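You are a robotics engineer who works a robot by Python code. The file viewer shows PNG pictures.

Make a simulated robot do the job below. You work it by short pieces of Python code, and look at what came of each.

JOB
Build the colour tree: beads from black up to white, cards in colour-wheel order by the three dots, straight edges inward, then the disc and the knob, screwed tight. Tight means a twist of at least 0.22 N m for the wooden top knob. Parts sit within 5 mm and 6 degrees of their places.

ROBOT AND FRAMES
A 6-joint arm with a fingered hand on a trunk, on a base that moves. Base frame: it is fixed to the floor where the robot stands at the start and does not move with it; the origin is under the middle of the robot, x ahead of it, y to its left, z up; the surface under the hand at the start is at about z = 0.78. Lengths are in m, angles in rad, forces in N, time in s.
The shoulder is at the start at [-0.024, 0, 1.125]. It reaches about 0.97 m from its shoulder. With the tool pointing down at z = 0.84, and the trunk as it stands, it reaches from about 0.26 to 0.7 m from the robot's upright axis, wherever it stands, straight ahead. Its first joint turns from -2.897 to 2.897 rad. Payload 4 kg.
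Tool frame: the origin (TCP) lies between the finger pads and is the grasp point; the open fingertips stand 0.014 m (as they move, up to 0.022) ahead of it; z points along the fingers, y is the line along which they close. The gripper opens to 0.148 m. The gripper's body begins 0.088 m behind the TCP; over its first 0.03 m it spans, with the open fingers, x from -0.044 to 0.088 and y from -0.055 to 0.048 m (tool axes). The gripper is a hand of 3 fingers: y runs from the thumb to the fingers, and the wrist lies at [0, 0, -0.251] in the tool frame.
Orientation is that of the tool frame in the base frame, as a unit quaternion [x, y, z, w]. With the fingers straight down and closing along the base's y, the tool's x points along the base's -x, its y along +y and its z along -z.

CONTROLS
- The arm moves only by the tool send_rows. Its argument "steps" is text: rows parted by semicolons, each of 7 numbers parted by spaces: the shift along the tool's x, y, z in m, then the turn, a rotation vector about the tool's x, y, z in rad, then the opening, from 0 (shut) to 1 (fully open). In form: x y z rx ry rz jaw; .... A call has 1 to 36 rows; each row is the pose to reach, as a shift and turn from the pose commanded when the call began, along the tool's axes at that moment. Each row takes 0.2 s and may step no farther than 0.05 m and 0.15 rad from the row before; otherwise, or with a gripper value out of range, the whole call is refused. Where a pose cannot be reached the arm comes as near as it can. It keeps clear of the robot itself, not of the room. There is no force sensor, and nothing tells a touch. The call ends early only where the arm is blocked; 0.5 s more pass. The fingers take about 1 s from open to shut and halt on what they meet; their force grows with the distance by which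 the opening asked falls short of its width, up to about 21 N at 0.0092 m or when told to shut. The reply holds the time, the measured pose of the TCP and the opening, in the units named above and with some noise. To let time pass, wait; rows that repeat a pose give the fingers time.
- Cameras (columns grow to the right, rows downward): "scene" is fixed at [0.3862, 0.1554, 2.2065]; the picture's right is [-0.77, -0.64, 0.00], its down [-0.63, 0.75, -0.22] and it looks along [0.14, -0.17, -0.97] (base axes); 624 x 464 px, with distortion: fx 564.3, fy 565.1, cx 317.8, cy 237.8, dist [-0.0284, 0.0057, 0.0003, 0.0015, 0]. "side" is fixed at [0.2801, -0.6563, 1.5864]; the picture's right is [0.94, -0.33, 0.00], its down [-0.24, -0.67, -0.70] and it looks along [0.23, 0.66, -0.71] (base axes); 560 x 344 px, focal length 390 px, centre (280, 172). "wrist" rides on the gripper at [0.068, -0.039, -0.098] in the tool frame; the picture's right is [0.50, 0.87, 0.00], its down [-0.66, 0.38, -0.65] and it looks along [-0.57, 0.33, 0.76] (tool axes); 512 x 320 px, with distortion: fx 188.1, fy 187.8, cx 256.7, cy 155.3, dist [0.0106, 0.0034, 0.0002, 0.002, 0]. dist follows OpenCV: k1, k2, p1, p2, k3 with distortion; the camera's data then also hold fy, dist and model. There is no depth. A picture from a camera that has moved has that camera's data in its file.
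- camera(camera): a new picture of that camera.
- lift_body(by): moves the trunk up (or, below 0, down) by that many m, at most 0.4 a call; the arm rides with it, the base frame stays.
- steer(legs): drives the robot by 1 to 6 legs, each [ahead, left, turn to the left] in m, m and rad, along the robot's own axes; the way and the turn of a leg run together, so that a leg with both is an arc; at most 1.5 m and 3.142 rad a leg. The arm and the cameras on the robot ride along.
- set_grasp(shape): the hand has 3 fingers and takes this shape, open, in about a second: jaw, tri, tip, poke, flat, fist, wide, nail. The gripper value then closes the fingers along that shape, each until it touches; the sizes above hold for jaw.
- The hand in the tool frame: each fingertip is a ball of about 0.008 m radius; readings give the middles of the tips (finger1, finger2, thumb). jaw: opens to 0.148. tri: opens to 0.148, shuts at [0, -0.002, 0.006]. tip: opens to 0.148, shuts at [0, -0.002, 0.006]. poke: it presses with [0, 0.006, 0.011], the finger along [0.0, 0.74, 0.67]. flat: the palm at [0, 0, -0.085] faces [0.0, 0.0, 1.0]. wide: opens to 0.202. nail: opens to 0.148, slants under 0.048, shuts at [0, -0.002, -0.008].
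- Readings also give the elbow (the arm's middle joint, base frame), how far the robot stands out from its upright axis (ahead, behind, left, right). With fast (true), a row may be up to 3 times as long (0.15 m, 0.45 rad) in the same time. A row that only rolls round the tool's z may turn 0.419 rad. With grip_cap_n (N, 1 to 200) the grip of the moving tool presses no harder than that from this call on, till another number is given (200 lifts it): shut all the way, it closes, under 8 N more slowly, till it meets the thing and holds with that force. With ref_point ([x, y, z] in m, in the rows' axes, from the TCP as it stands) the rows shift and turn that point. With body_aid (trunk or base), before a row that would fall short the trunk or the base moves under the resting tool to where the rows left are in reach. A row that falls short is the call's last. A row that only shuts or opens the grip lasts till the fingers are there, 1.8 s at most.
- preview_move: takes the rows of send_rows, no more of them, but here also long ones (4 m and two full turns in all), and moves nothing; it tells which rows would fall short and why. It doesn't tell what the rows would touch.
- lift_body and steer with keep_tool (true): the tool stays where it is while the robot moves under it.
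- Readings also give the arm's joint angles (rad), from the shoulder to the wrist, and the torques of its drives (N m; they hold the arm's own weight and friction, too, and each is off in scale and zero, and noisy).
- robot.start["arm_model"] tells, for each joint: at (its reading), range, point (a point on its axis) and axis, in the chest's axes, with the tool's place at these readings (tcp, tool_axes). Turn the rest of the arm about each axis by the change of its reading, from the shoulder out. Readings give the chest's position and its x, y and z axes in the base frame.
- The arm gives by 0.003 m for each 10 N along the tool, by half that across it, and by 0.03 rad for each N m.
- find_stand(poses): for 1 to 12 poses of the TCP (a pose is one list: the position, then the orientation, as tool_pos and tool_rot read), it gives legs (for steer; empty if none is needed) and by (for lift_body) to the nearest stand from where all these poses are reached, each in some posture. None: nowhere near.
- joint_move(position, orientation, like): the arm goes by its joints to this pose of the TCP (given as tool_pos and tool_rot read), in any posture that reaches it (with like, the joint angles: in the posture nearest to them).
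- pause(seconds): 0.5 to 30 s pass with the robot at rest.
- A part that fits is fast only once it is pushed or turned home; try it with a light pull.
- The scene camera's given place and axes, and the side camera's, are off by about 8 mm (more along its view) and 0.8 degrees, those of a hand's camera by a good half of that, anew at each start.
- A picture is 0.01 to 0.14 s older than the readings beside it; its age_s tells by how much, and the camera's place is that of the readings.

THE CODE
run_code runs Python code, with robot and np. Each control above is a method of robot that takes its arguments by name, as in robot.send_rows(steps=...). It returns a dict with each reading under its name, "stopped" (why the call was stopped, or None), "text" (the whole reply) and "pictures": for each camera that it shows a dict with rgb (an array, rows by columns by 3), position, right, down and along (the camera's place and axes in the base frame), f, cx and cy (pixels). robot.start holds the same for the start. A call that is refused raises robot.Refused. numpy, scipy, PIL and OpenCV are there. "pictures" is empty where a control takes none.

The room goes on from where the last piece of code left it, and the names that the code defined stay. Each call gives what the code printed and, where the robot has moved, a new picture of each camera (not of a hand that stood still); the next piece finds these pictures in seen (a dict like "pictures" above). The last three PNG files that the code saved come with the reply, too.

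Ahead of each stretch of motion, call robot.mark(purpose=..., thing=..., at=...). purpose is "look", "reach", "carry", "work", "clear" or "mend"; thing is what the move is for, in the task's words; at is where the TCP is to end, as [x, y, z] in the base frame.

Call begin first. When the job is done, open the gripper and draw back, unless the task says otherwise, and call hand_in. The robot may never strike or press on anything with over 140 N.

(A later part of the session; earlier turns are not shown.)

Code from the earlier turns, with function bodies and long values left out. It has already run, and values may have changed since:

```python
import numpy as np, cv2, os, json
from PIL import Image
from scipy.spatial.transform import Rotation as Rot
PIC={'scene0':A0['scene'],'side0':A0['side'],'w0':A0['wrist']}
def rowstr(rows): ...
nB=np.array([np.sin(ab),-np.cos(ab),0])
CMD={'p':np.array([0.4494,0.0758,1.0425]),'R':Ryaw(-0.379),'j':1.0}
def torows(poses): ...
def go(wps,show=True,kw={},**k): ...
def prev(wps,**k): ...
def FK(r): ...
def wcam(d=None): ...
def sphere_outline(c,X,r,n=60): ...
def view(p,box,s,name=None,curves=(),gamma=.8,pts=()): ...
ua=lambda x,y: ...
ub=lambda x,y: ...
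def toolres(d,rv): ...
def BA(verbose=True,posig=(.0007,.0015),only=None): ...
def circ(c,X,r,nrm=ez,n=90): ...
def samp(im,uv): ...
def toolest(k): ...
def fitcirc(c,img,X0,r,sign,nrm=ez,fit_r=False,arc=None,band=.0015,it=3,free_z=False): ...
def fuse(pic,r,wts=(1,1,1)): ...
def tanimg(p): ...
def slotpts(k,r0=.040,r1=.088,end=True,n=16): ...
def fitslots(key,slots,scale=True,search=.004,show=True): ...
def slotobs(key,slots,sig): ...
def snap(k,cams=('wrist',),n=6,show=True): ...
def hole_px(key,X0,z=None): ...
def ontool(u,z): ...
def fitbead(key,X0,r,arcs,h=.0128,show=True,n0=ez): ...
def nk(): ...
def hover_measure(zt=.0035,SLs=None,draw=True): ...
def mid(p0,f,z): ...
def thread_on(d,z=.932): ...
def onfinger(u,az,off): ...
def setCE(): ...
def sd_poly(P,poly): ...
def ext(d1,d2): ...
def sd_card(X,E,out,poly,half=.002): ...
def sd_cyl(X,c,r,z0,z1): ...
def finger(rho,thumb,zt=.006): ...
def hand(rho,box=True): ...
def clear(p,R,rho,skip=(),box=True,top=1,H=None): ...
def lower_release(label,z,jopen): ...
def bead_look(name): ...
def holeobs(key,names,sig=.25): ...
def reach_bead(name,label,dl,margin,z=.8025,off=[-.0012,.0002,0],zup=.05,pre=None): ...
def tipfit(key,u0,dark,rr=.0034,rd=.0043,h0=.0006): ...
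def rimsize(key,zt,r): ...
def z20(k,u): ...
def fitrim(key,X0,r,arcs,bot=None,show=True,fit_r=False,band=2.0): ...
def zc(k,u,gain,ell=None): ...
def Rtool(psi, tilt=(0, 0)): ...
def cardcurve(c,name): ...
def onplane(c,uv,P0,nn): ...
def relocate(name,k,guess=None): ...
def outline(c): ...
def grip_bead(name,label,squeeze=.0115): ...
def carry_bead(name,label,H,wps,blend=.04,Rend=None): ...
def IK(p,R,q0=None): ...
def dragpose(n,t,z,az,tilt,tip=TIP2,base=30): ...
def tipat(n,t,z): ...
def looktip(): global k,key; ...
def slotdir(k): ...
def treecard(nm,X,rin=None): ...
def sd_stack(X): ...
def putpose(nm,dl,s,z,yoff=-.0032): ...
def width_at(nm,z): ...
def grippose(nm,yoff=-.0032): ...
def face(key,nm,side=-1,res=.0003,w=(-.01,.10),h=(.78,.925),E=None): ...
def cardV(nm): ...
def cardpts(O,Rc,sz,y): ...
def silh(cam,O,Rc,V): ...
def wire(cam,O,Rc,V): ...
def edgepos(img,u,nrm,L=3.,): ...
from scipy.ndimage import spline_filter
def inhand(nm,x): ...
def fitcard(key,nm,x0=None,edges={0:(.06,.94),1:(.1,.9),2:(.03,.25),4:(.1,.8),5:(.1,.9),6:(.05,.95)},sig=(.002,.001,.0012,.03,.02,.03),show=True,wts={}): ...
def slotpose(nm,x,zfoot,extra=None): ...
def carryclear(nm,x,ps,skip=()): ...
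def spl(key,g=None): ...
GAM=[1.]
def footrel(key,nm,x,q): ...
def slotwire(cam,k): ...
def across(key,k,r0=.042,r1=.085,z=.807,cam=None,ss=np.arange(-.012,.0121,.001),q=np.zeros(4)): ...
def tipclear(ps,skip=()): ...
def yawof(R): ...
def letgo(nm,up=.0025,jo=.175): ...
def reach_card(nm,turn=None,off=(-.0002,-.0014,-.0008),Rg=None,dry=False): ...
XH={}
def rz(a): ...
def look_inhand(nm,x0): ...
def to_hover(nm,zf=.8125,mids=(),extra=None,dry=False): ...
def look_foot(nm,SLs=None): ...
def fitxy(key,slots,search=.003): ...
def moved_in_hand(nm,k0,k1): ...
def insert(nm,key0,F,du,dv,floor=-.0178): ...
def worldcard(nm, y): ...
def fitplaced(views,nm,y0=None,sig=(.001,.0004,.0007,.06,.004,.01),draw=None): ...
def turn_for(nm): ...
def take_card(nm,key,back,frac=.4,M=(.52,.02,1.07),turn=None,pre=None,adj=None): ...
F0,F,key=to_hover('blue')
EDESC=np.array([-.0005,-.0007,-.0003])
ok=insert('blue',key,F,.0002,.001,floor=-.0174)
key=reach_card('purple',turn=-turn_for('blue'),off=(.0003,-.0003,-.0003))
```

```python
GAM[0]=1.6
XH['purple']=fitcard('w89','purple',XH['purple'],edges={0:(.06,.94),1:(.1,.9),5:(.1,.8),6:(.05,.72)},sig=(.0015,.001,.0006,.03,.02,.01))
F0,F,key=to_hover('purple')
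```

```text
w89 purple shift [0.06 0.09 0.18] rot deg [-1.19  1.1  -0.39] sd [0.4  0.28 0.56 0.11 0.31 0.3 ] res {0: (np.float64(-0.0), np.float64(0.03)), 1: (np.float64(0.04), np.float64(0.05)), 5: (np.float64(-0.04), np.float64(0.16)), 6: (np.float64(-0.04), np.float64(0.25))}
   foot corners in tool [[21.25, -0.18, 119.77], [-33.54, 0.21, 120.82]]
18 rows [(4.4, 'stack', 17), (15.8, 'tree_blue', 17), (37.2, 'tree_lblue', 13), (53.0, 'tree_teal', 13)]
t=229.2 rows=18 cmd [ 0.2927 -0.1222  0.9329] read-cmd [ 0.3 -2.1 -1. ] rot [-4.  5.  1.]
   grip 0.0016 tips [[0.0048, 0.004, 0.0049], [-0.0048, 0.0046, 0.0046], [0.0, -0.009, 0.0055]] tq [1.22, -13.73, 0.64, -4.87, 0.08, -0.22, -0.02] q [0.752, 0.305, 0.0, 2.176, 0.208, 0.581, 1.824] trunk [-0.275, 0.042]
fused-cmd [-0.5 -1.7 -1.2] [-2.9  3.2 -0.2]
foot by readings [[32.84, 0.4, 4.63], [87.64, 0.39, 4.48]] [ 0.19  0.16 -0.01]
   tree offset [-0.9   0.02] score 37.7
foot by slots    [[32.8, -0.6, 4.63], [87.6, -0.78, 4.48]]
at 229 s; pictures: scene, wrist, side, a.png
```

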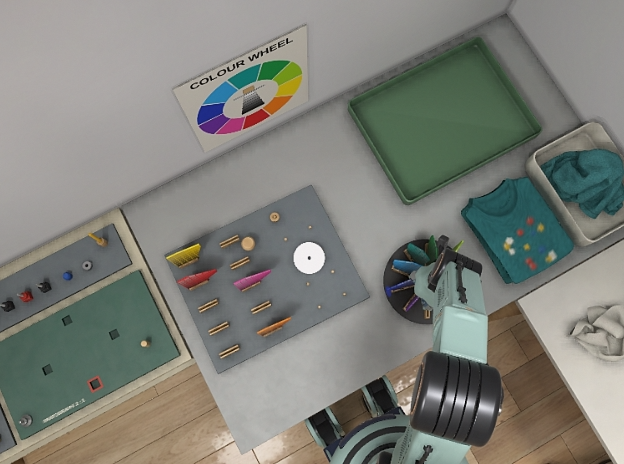

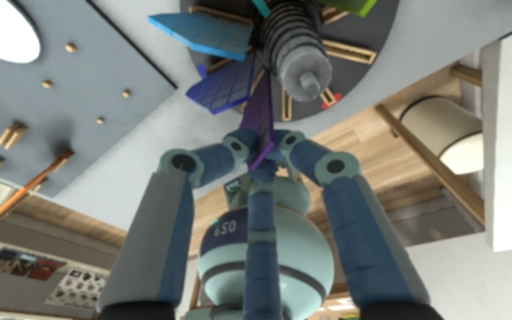

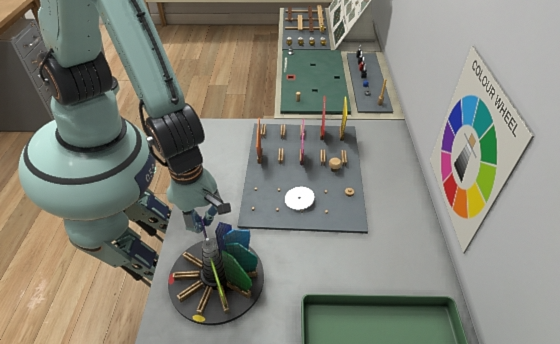

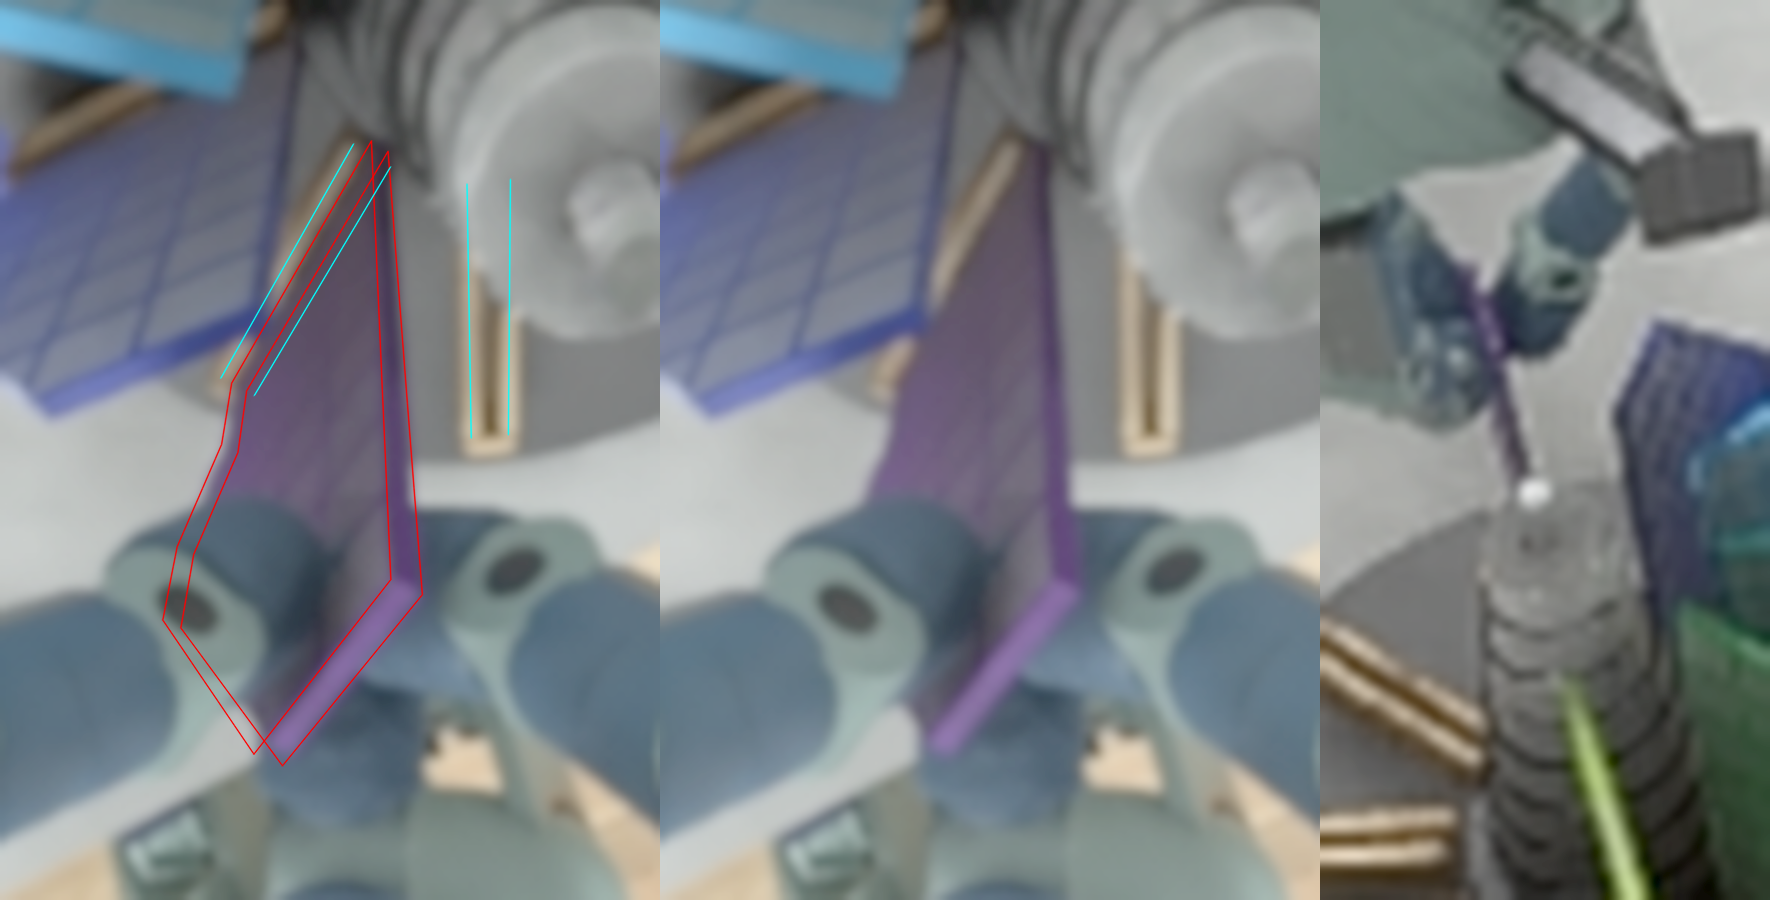

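```python
ok=insert('purple',key,F,.0011,.0004,floor=-.0174); print(ok)
```

```text
t=229.9 rows=2 cmd [ 0.2923 -0.1211  0.9239] read-cmd [-1.7 -1.6 -0.5] rot [-4.  5.  1.]
   grip 0.0016 tips [[0.0048, 0.004, 0.0049], [-0.0048, 0.0046, 0.0046], [0.0, -0.009, 0.0055]] tq [1.93, -13.73, 0.62, -4.68, 0.12, -0.16, -0.02] q [0.75, 0.319, 0.0, 2.189, 0.216, 0.553, 1.813] trunk [-0.275, 0.042]
fused-cmd [-1.5 -0.7 -0.5] [-3.7  3.2  1.4]
mouth: foot [[34.88, 1.74, -3.62], [89.68, 1.82, -3.82]] moved px [-0.05, 0.05] dT [ 0.71  0.   -0.02  0.19  0.04  0.06  0.  ]
t=230.8 rows=3 cmd [ 0.2923 -0.1211  0.9084] read-cmd [-1.1 -2.5  0.5] rot [-5.  1.  1.]
   grip 0.0016 tips [[0.0048, 0.004, 0.0049], [-0.0048, 0.0046, 0.0046], [0.0, -0.009, 0.0055]] tq [1.03, -11.21, 0.58, -2.75, 0.16, 0.06, -0.02] q [0.747, 0.354, 0.0, 2.192, 0.232, 0.515, 1.801] trunk [-0.275, 0.042]
fused-cmd [-0.9 -1.4  1. ] [-5.2  1.5 -0.6]
floor: foot [[34.01, 1.0, -17.64], [88.81, 0.97, -17.92]] moved px [-0.2, 0.15] dT [-0.19  2.52 -0.06  2.12  0.08  0.28  0.  ]
True
at 231 s; pictures: scene, wrist, side, a.png
```

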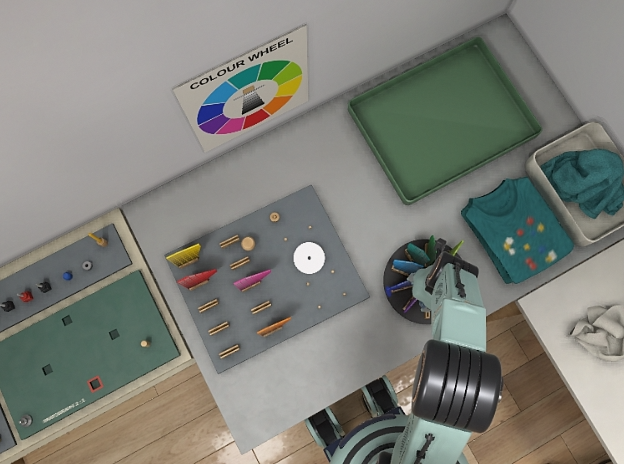

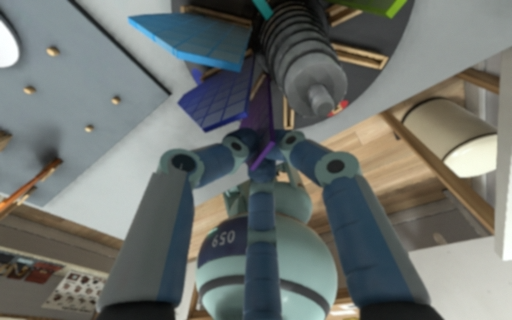

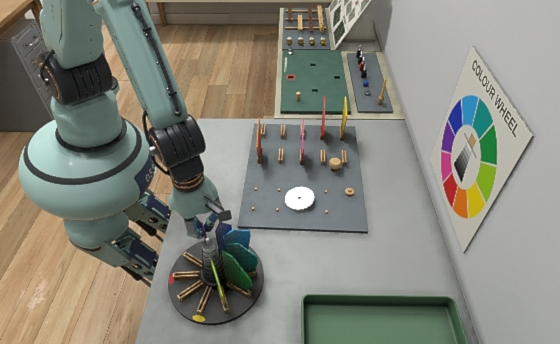

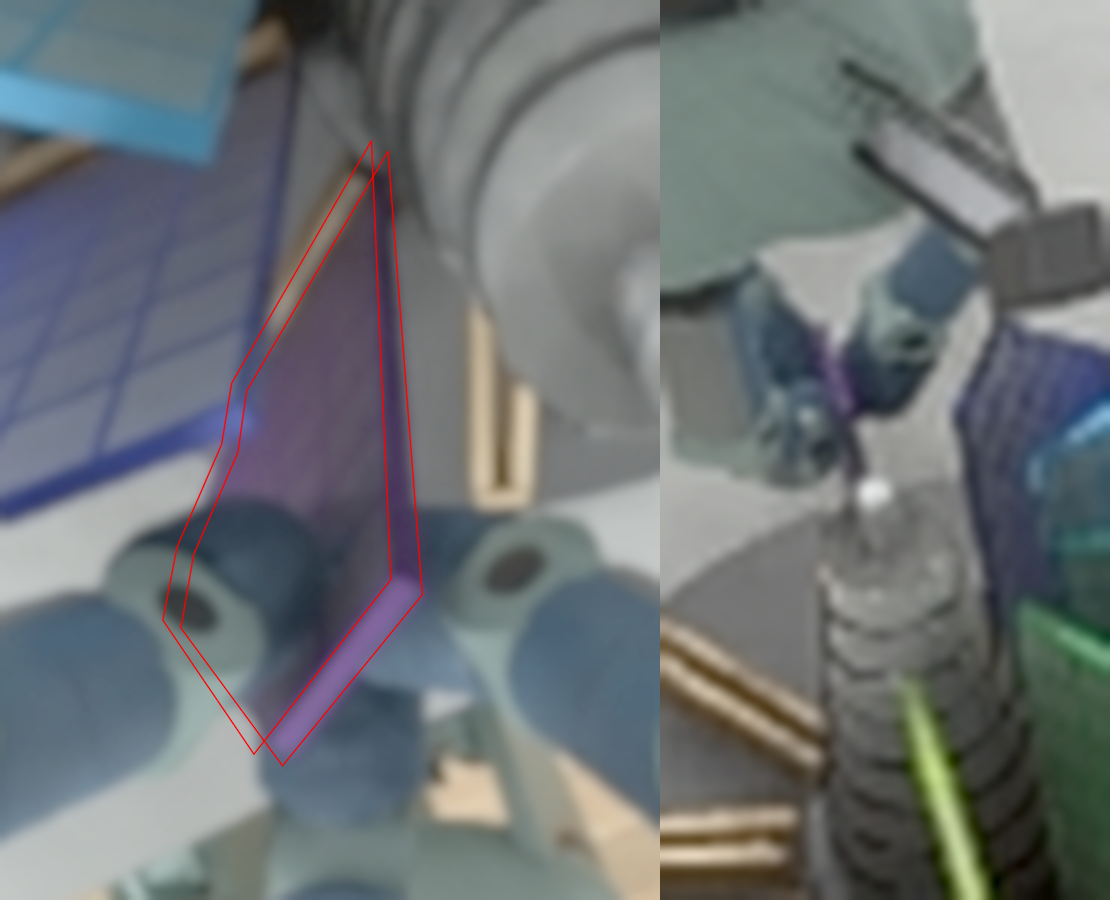

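```python
letgo('purple',up=.001,jo=.125); key=reach_card('pink',off=(-.0005,-.0003,0))
```

```text
25 rows; clearance [(3.9, 'pink', 22), (34.3, 'tree_purple', 0), (37.6, 'tree_blue', 1), (40.7, 'stack', 0)]
t=237.8 rows=25 cmd [0.6302 0.1231 0.9065] read-cmd [-1.  -1.4  2.3] rot [-2.  3.  2.]
   grip 0.0322 tips [[0.0214, 0.0124, 0.0056], [-0.0211, 0.012, 0.0054], [0.0006, -0.0233, 0.0055]] tq [0.06, -18.61, 0.59, -5.49, 0.08, -0.19, -0.02] q [-0.178, 0.562, 0.0, 1.712, -0.038, 0.74, 0.227] trunk [-0.275, 0.042]
fused-cmd [-1.2 -1.   1.5] [-1.4  3.3  2.1]
hand - planned [-0.4 -1.   1.5]
at 238 s; pictures: scene, wrist, side, a.png
```

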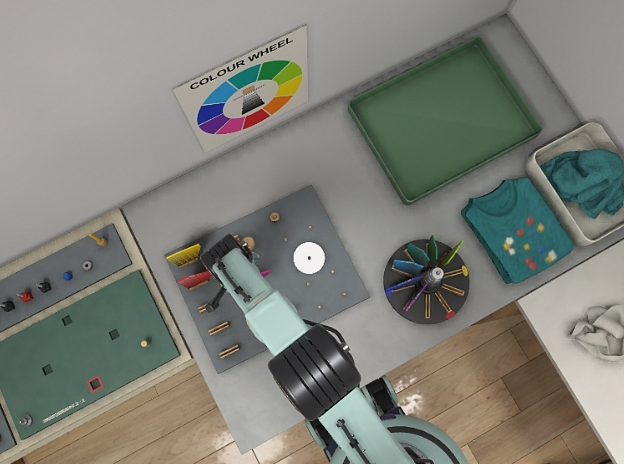

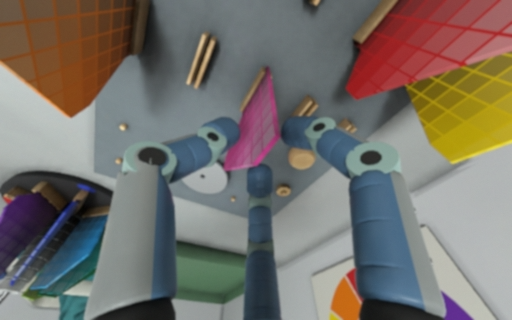

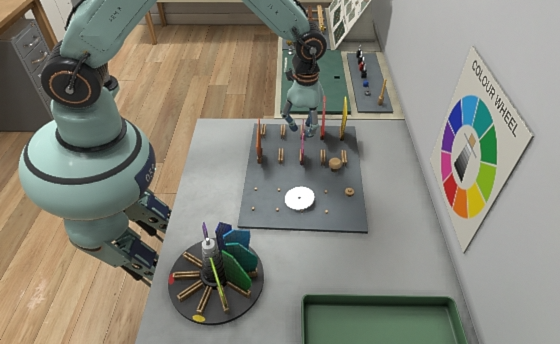

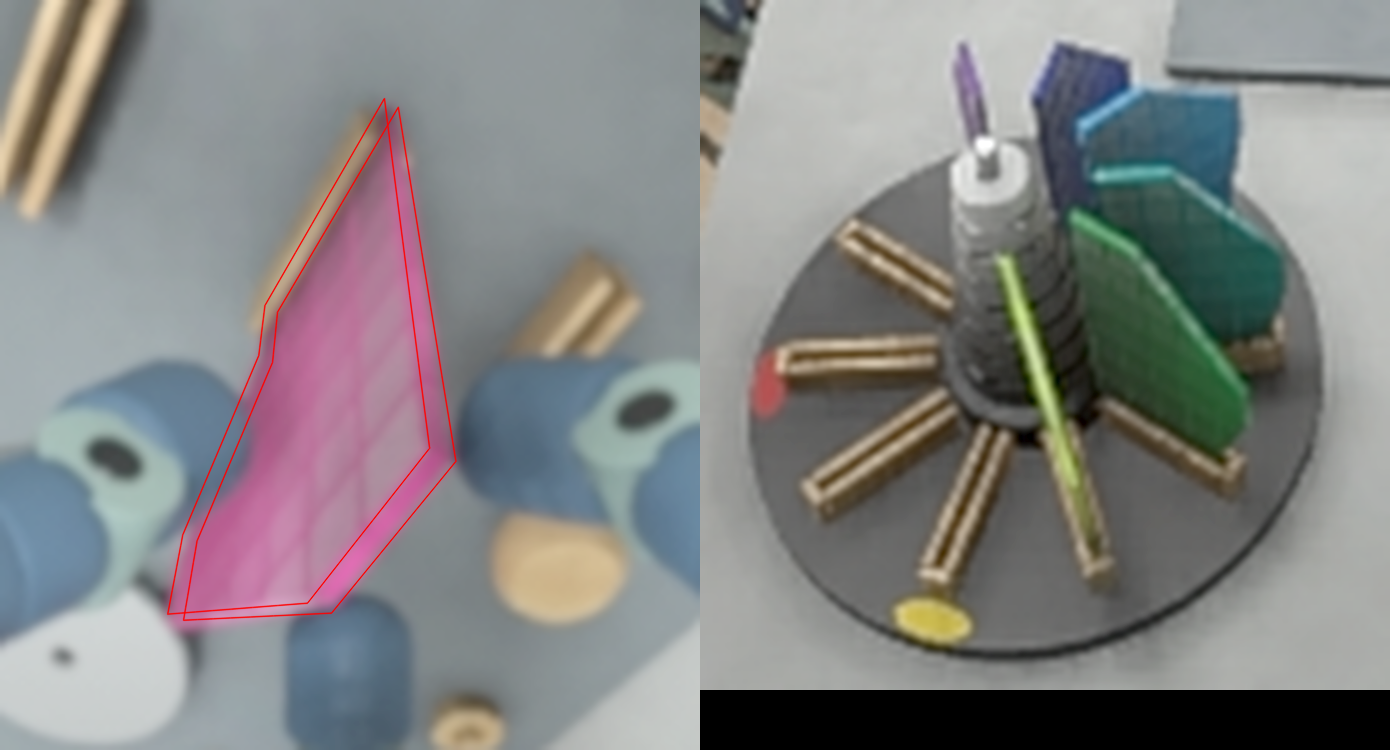

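```python
x=take_card('pink',key,False,frac=.4,M=(.51,0.0,1.07))
```

```text
t=239.3 rows=1 cmd [0.6302 0.1231 0.9065] read-cmd [-1.1 -1.4  2.3] rot [-1.  2.  0.]
   grip 0.0017 tips [[0.0089, 0.005, 0.0067], [-0.0069, 0.0044, 0.0058], [-0.0003, -0.0105, 0.0055]] tq [-0.15, -17.97, 0.59, -5.7, 0.04, -0.12, 0.02] q [-0.178, 0.56, 0.0, 1.714, -0.038, 0.74, 0.227] trunk [-0.275, 0.042]
12 rows [(50.6, 'rack_blue', 0), (57.0, 'rack_green', 0), (57.6, 'rack_lime', 0), (61.5, 'red', 1)]
t=242.1 rows=12 cmd [0.51 0.   1.07] read-cmd [-2.1 -1.   1.1] rot [-1. -4.  1.]
   grip 0.0008 tips [[0.0046, 0.0042, 0.0049], [-0.0051, 0.0049, 0.0055], [0.0001, -0.0085, 0.0056]] tq [0.04, -13.45, 0.65, -6.76, -0.04, -0.17, 0.05] q [0.159, 0.161, 0.0, 1.84, 0.028, 1.007, 0.688] trunk [-0.275, 0.042]
fused-cmd [-2.4 -0.4  0.6] [ 0.3 -4.  -0.8]
w94 pink shift [0.31 0.64 1.39] rot deg [-1.29 -0.46 -0.79] sd [0.42 0.33 0.73 0.12 0.22 0.35] res {0: (np.float64(0.0), np.float64(0.08)), 1: (np.float64(-0.02), np.float64(0.06)), 5: (np.float64(-0.01), np.float64(0.06)), 6: (np.float64(-0.0), np.float64(0.09))}
   foot corners in tool [[22.42, 0.38, 120.54], [-32.37, 1.13, 120.09]]
at 242 s; pictures: scene, wrist, side, a.png
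```

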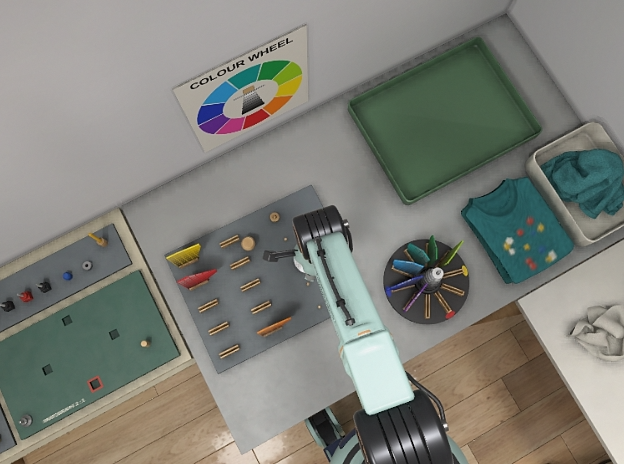

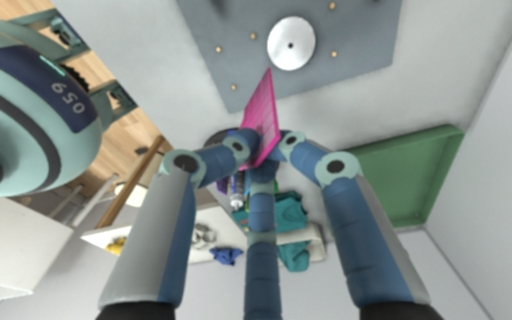

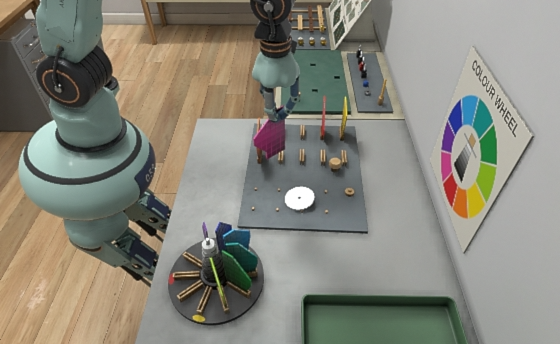

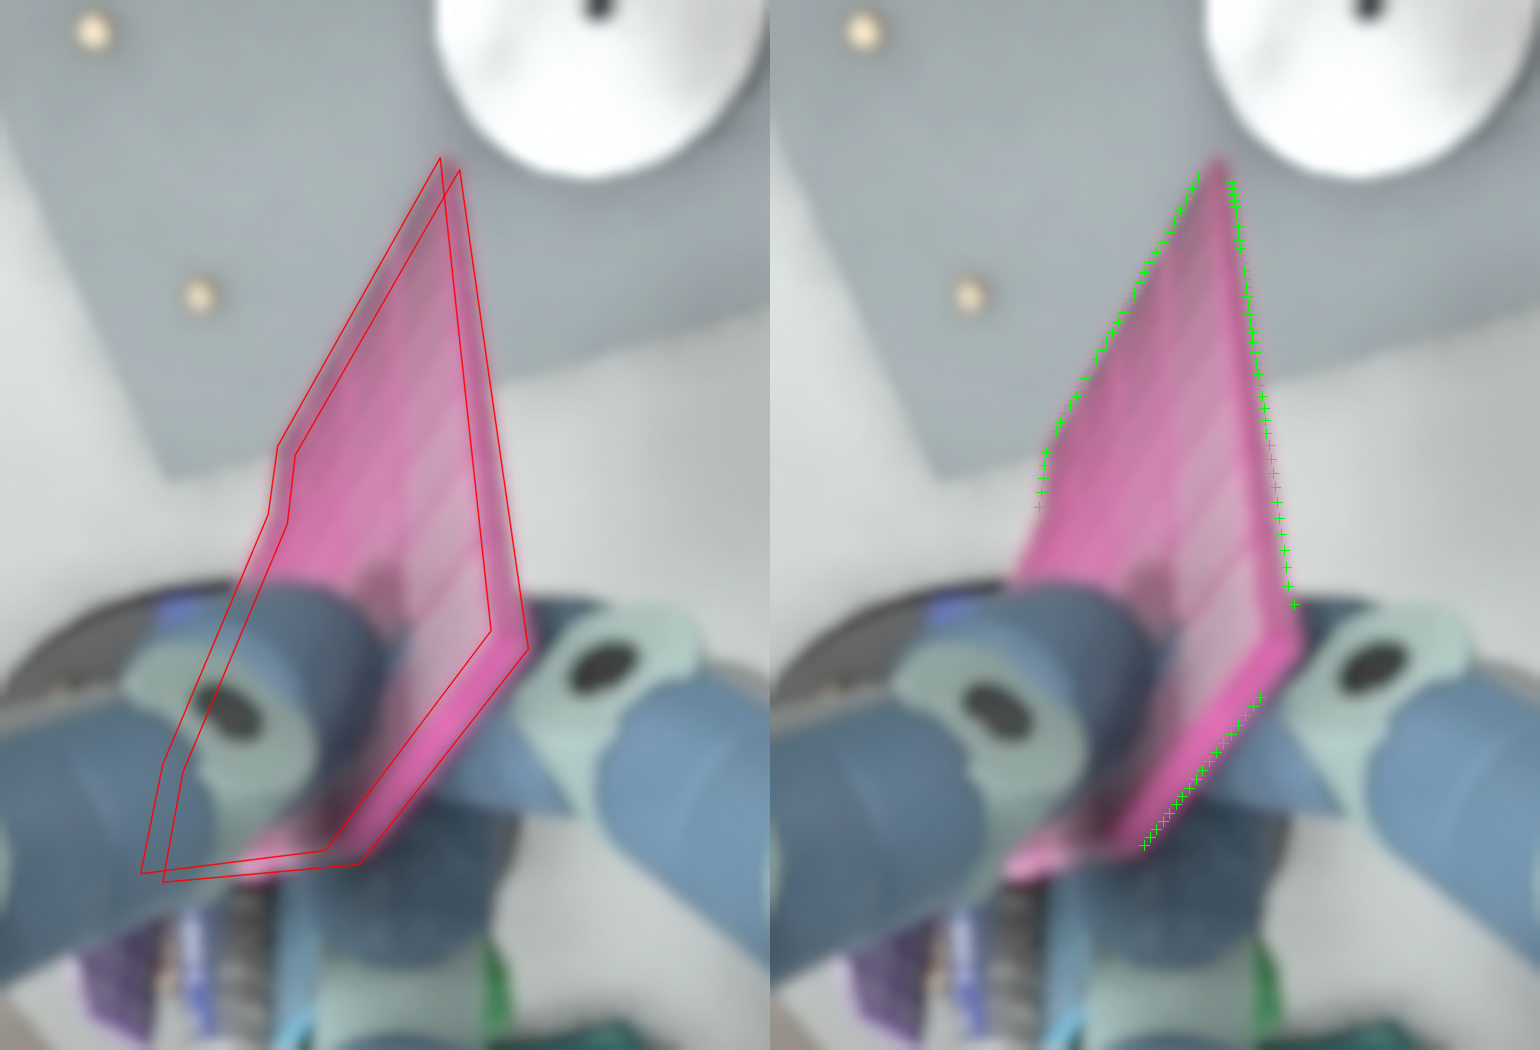

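```python
ps=to_hover('pink',dry=True); t=robot.preview_move(steps=rowstr(torows(ps)))['text'].split('\n')[0]; print(t)
if t.startswith('every row'): F0,F,key=to_hover('pink')
```

```text
16 rows [(4.2, 'stack', 15), (17.2, 'tree_purple', 11), (36.6, 'tree_blue', 11), (52.3, 'tree_lblue', 11)]
every row is in reach
16 rows [(4.2, 'stack', 15), (17.2, 'tree_purple', 11), (36.6, 'tree_blue', 11), (52.3, 'tree_lblue', 11)]
t=245.7 rows=16 cmd [ 0.26   -0.1306  0.9331] read-cmd [0.2 0.4 0.1] rot [-3.  0. -0.]
   grip 0.0009 tips [[0.006, 0.0026, 0.0051], [-0.004, 0.0042, 0.0043], [-0.0001, -0.0089, 0.0062]] tq [2.08, -13.5, 0.6, -4.74, 0.12, -0.21, -0.01] q [0.834, 0.293, 0.0, 2.208, 0.223, 0.56, 1.103] trunk [-0.275, 0.042]
fused-cmd [ 0.2  0.4 -0.2] [-3.1  2.5  1.9]
foot by readings [[34.57, -0.81, 5.62], [89.37, -0.7, 5.57]] [0.22 0.05 0.11]
   tree offset [-0.85  0.37] score 39.5
foot by slots    [[33.76, -1.36, 5.62], [88.56, -1.41, 5.57]]
at 246 s; pictures: scene, wrist, side, a.png
```

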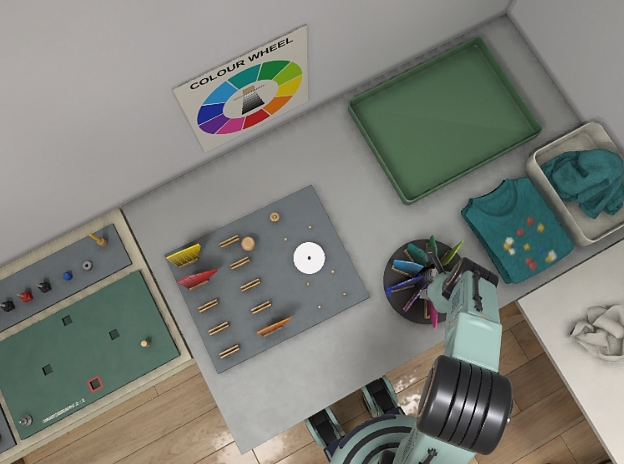

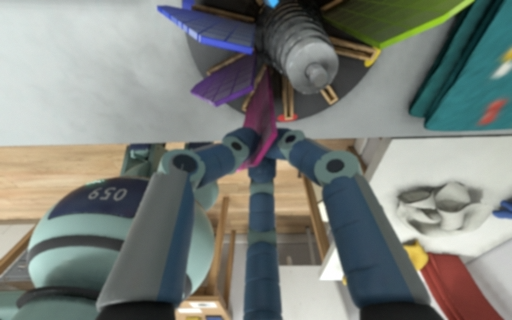

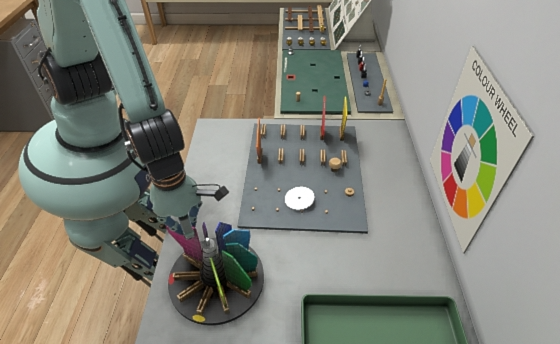

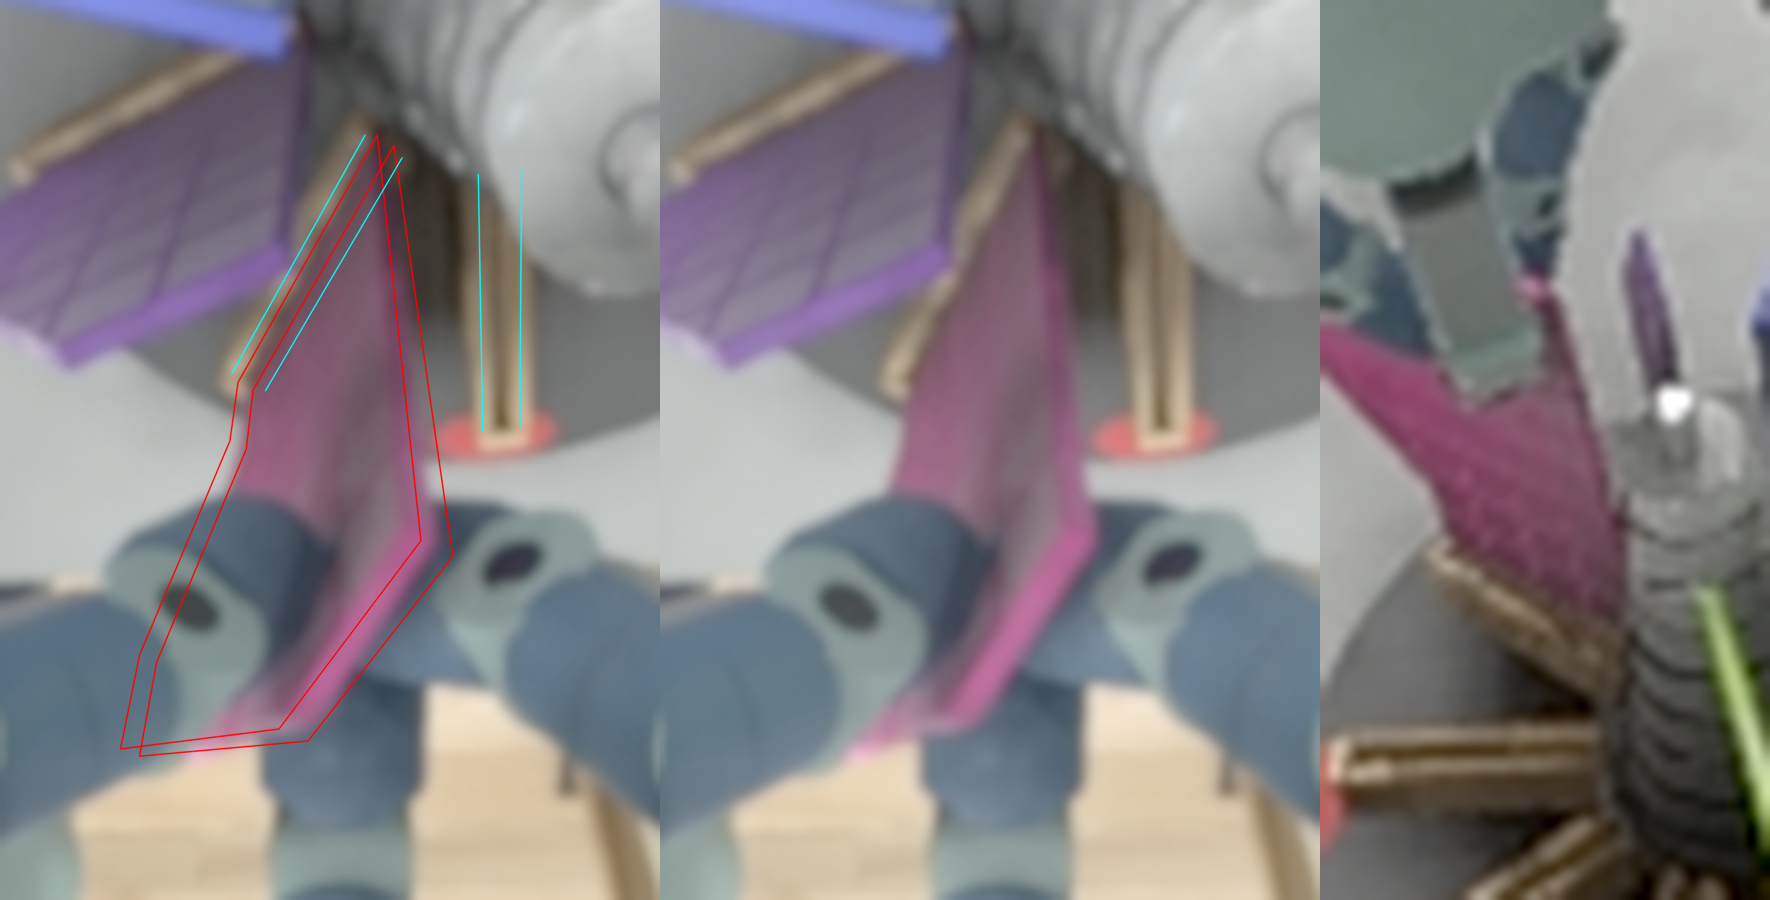

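```python
KP=key; xs=[]
for yw in(-3,-5,-7):
    x0=XH['pink'].copy(); x0[5]=np.radians(yw); x0[1]-=.0005
    xs.append(fitcard(KP,'pink',x0,edges={0:(.06,.94),1:(.1,.9),2:(.03,.3),5:(.1,.8),6:(.05,.9)},sig=(.001,.001,.0006,.03,.01,.1)))
ka='side%d'%(int(KP[1:])-1); kb='side%d'%(int(KP[1:])-2)
Image.fromarray(np.hstack([view(PIC[kk],(160,210,270,330),6,None,[],.7) for kk in(kb,'side'+KP[1:])])).save('b.png')
```

```text
w95 pink shift [ 0.72 -0.26  1.61] rot deg [-1.53 -0.11 -3.97] sd [0.42 0.28 0.61 0.12 0.45 0.39] res {0: (np.float64(-0.14), np.float64(0.44)), 1: (np.float64(0.19), np.float64(0.15)), 2: (np.float64(0.35), np.float64(0.58)), 5: (np.float64(0.01), np.float64(0.2)), 6: (np.float64(0.09), np.float64(0.34))}
   foot corners in tool [[23.55, -1.32, 120.63], [-31.12, 2.47, 120.48]]
w95 pink shift [ 0.71 -0.29  1.6 ] rot deg [-1.52 -0.14 -3.83] sd [0.42 0.28 0.61 0.12 0.45 0.39] res {0: (np.float64(-0.12), np.float64(0.4)), 1: (np.float64(0.12), np.float64(0.54)), 2: (np.float64(0.36), np.float64(0.64)), 5: (np.float64(0.01), np.float64(0.22)), 6: (np.float64(0.09), np.float64(0.32))}
   foot corners in tool [[23.47, -1.33, 120.64], [-31.2, 2.33, 120.45]]
w95 pink shift [ 0.55 -0.06  1.82] rot deg [-1.44 -1.92 -4.1 ] sd [0.45 0.32 0.73 0.14 0.47 0.46] res {0: (np.float64(-0.09), np.float64(0.49)), 1: (np.float64(0.58), np.float64(0.62)), 2: (np.float64(0.4), np.float64(0.67)), 5: (np.float64(0.03), np.float64(0.09)), 6: (np.float64(0.17), np.float64(0.78))}
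   foot corners in tool [[19.8, -1.23, 121.51], [-34.83, 2.67, 119.62]]
at 246 s; pictures: a.png, b.png
```

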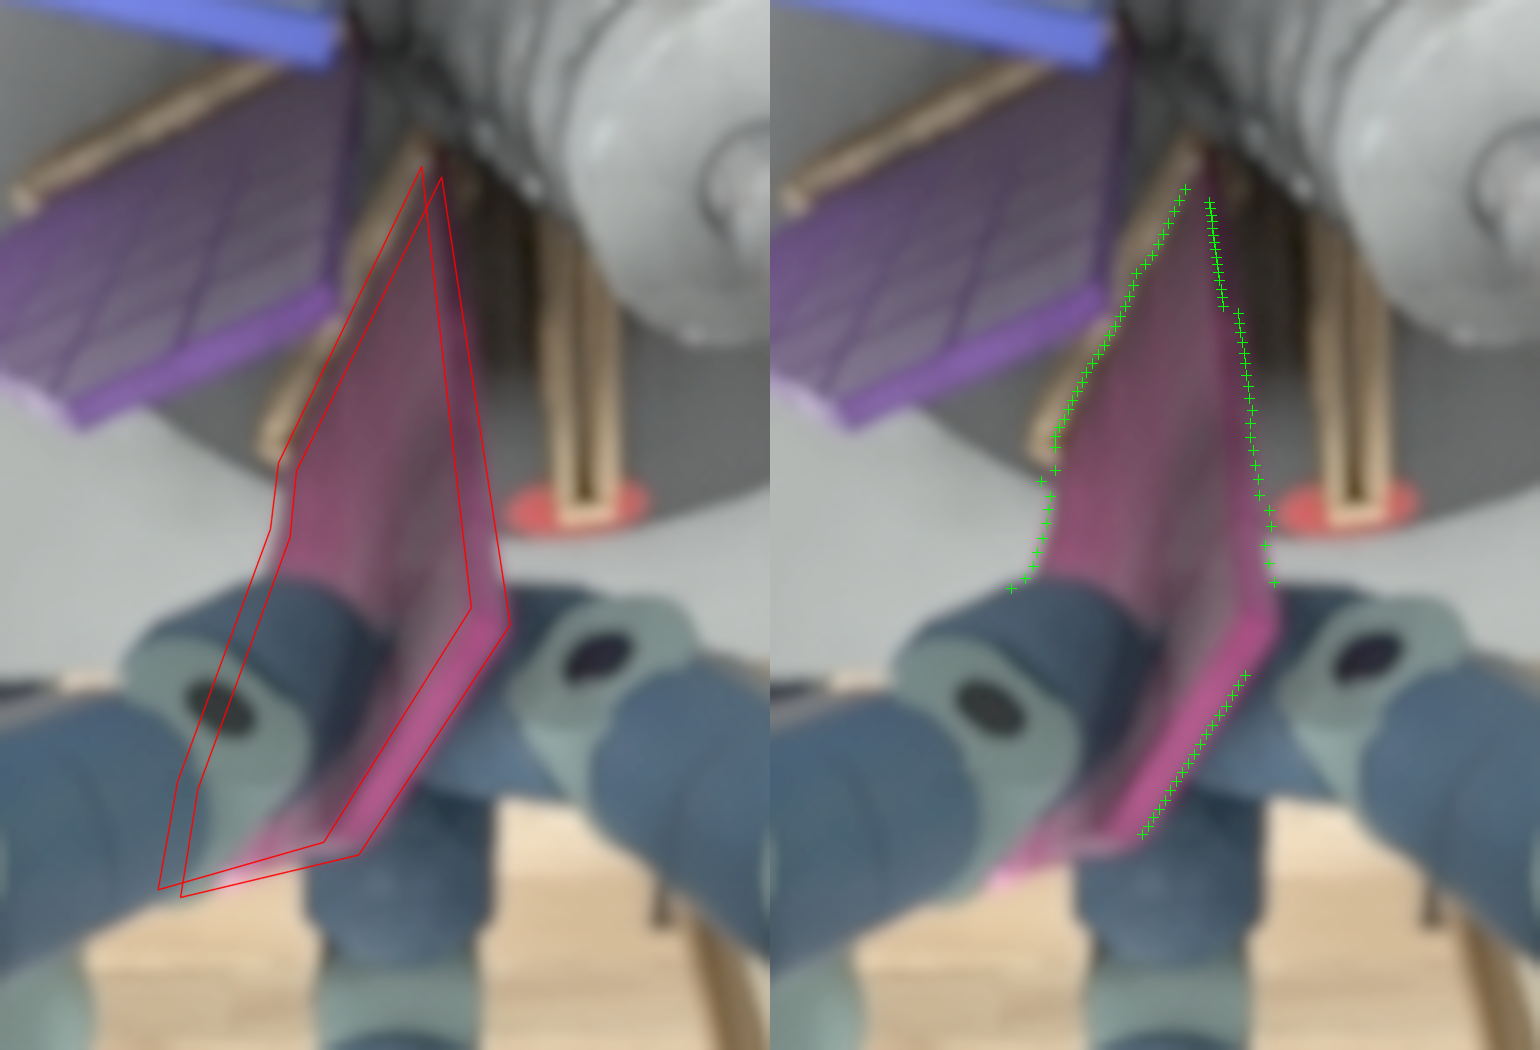

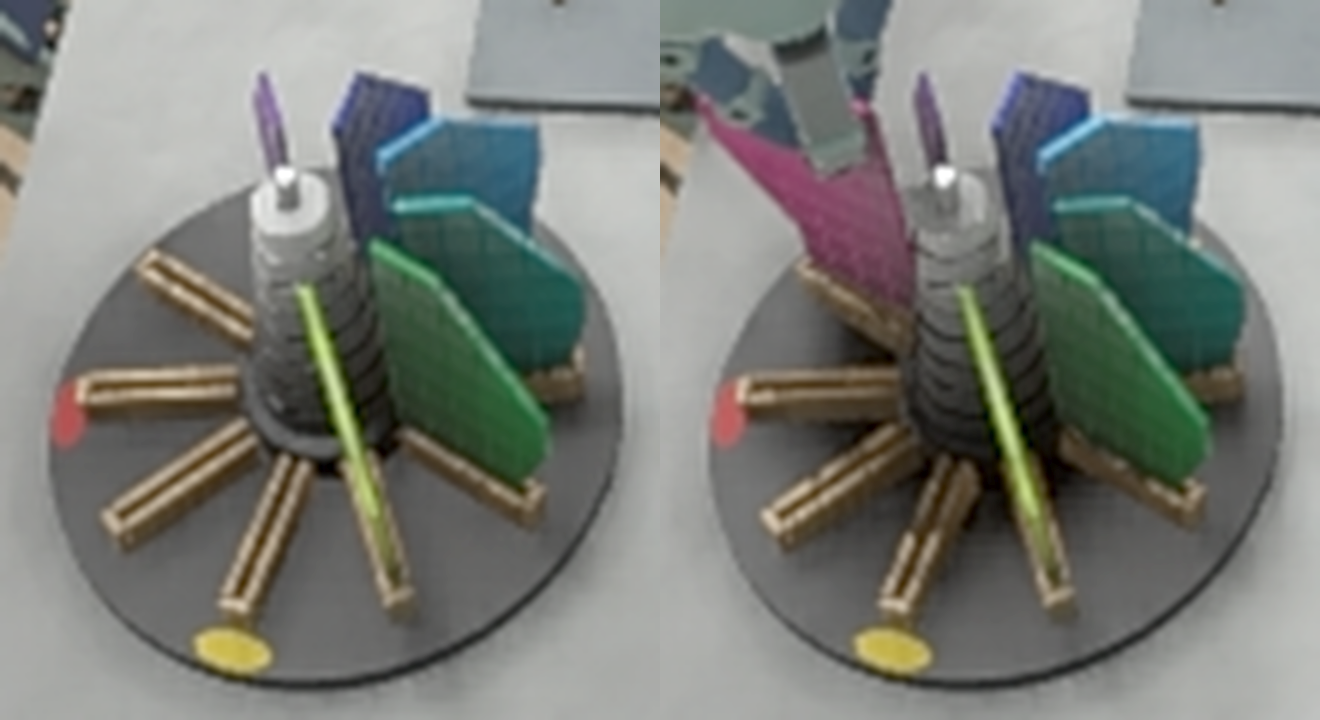

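```python
def chromakey(key,w,name):
    f=PIC[key]['f32']; g=(f@np.array(w,float))/(f.sum(2)/3+25)*100; P=dict(PIC[key]); P['f32']=np.clip(np.stack([g+100]*3,-1),0,255); P['splg']=GAM[0]; P['spl']=np.stack([spline_filter(g,3,mode='nearest')]*3,-1); PIC[name]=P
chromakey(KP,[1,-2,1],'wc1'); chromakey('w94',[1,-2,1],'wc0')
E_={0:(.06,.94),1:(.1,.9),2:(.03,.25),5:(.1,.8),6:(.05,.95)}
xa=fitcard('wc0','pink',XH['pink'],edges=E_,sig=(.001,.001,.0006,.03,.02,.1))
xb=fitcard('wc1','pink',xs[0],edges=E_,sig=(.001,.001,.0006,.03,.02,.1))
q=fitxy(KP,[4,(5,.07,.088,True)])
for x_ in(xs[0],xb,xb-xa+XH['pink']):
    F,Rr=footrel(KP,'pink',x_,q); print((F*1e3).round(2).tolist(),np.degrees(Rot.from_matrix(Rr).as_rotvec()).round(2))
```

```text
wc0 pink shift [-1.22  1.49  1.18] rot deg [-1.2  -0.32 -1.1 ] sd [0.4  0.3  0.62 0.12 0.23 0.34] res {0: (np.float64(0.0), np.float64(0.17)), 1: (np.float64(0.37), np.float64(0.1)), 2: (np.float64(-0.33), np.float64(0.34)), 5: (np.float64(-0.03), np.float64(0.21)), 6: (np.float64(0.0), np.float64(0.2))}
   foot corners in tool [[21.16, 0.93, 120.29], [-33.63, 1.97, 119.97]]
wc1 pink shift [-0.43  0.77  1.57] rot deg [-1.62 -0.61 -4.64] sd [0.41 0.27 0.58 0.12 0.29 0.37] res {0: (np.float64(-0.07), np.float64(0.35)), 1: (np.float64(0.26), np.float64(0.26)), 2: (np.float64(0.32), np.float64(0.26)), 5: (np.float64(-0.0), np.float64(0.21)), 6: (np.float64(0.01), np.float64(0.43))}
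   foot corners in tool [[21.42, -0.35, 120.79], [-33.19, 4.08, 120.14]]
   tree offset [-0.85  0.37] score 39.5
[[32.6, -3.04, 5.58], [87.32, -0.06, 5.18]] [0.48 0.43 3.12]
[[34.74, -2.1, 5.38], [89.42, 1.53, 5.46]] [ 0.56 -0.06  3.8 ]
[[33.46, -2.63, 5.15], [88.16, 0.7, 5.36]] [ 0.65 -0.2   3.49]
at 246 s; pictures: a.png
```

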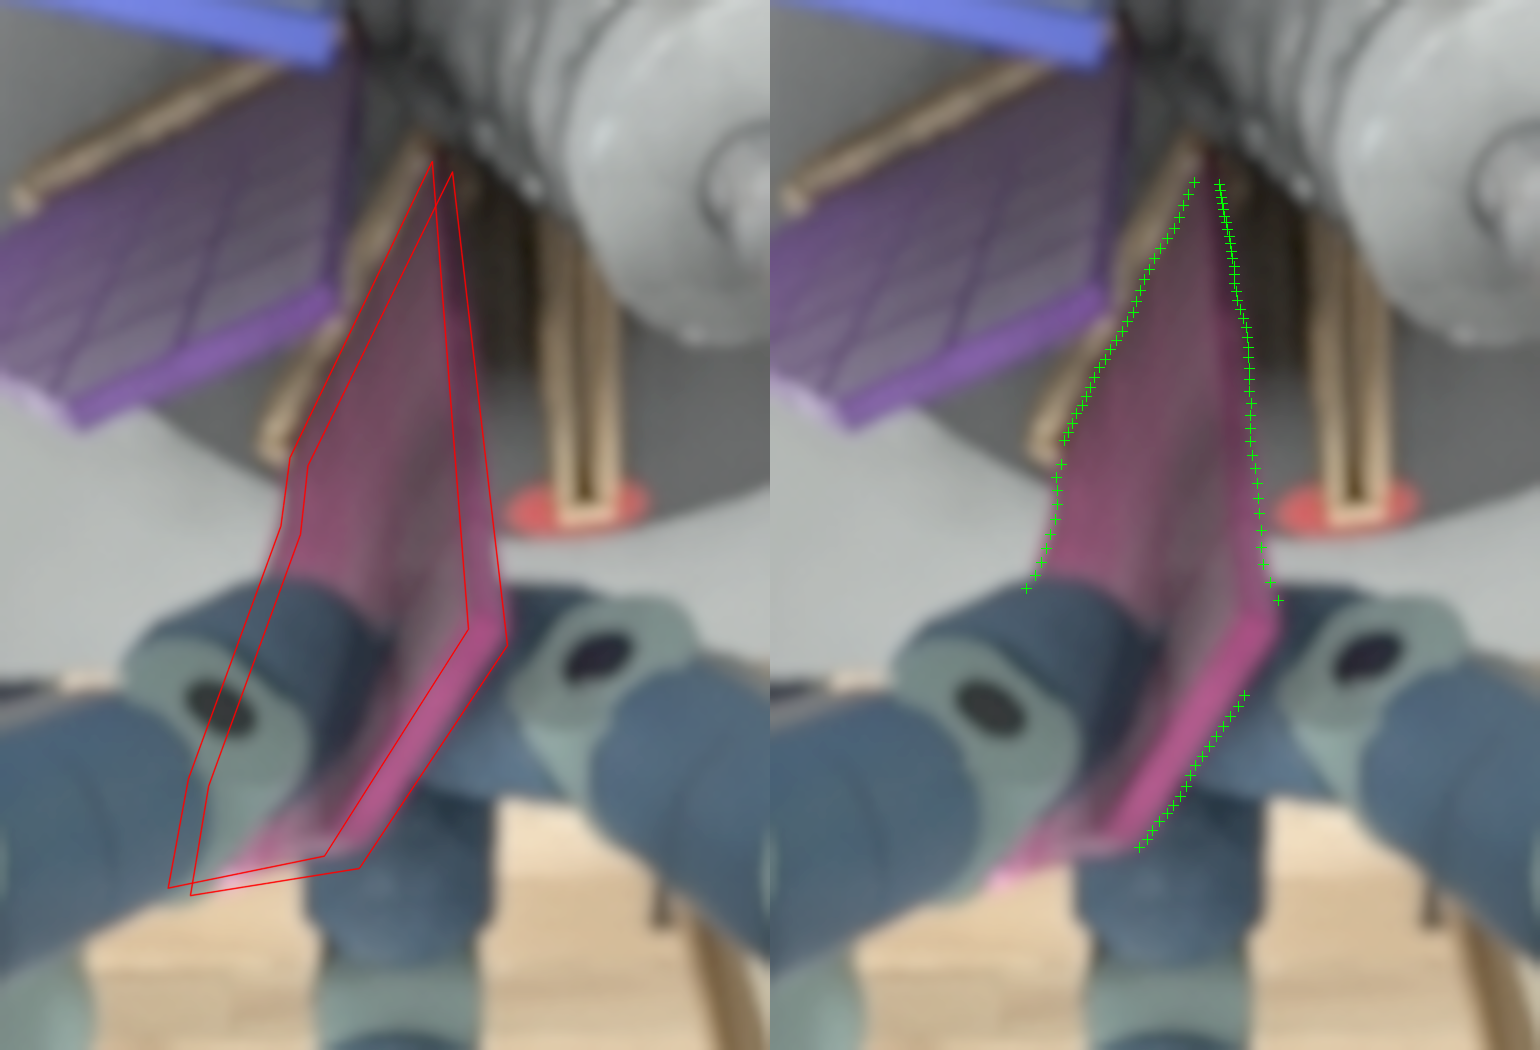

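```python
XH['pink']=(xs[0]+(xb-xa+XH['pink']))/2
ph,Rh=slotpose('pink',XH['pink'],.8105); ph=ph-EDESC+[-.0004,-.0002,0]; print((ph-CMD['p'])*1e3)
robot.mark(purpose='carry',thing='pink card',at=list(ph+[0,0,-.021]))
go([(ph,Rh,None,.012)])
F0,F,key=look_foot('pink')
```

```text
[-1.4887 -0.0662 -1.7339]
t=246.6 rows=2 cmd [ 0.2585 -0.1307  0.9314] read-cmd [ 0.7 -0.8  0.7] rot [-4.  1.  1.]
   grip 0.0012 tips [[0.006, 0.0026, 0.0051], [-0.004, 0.0042, 0.0043], [-0.0001, -0.0089, 0.0062]] tq [2.03, -13.03, 0.65, -5.02, -0.02, -0.08, 0.04] q [0.843, 0.297, 0.0, 2.208, 0.239, 0.559, 1.141] trunk [-0.275, 0.042]
fused-cmd [ 0.3 -0.6  0.7] [-3.3  0.6 -0.6]
foot by readings [[33.61, 0.02, 4.6], [88.41, -0.01, 4.48]] [ 0.15  0.13 -0.03]
   tree offset [-0.78  0.03] score 38.6
foot by slots    [[33.12, -0.69, 4.6], [87.92, -0.88, 4.48]]
at 247 s; pictures: scene, wrist, side, a.png
```

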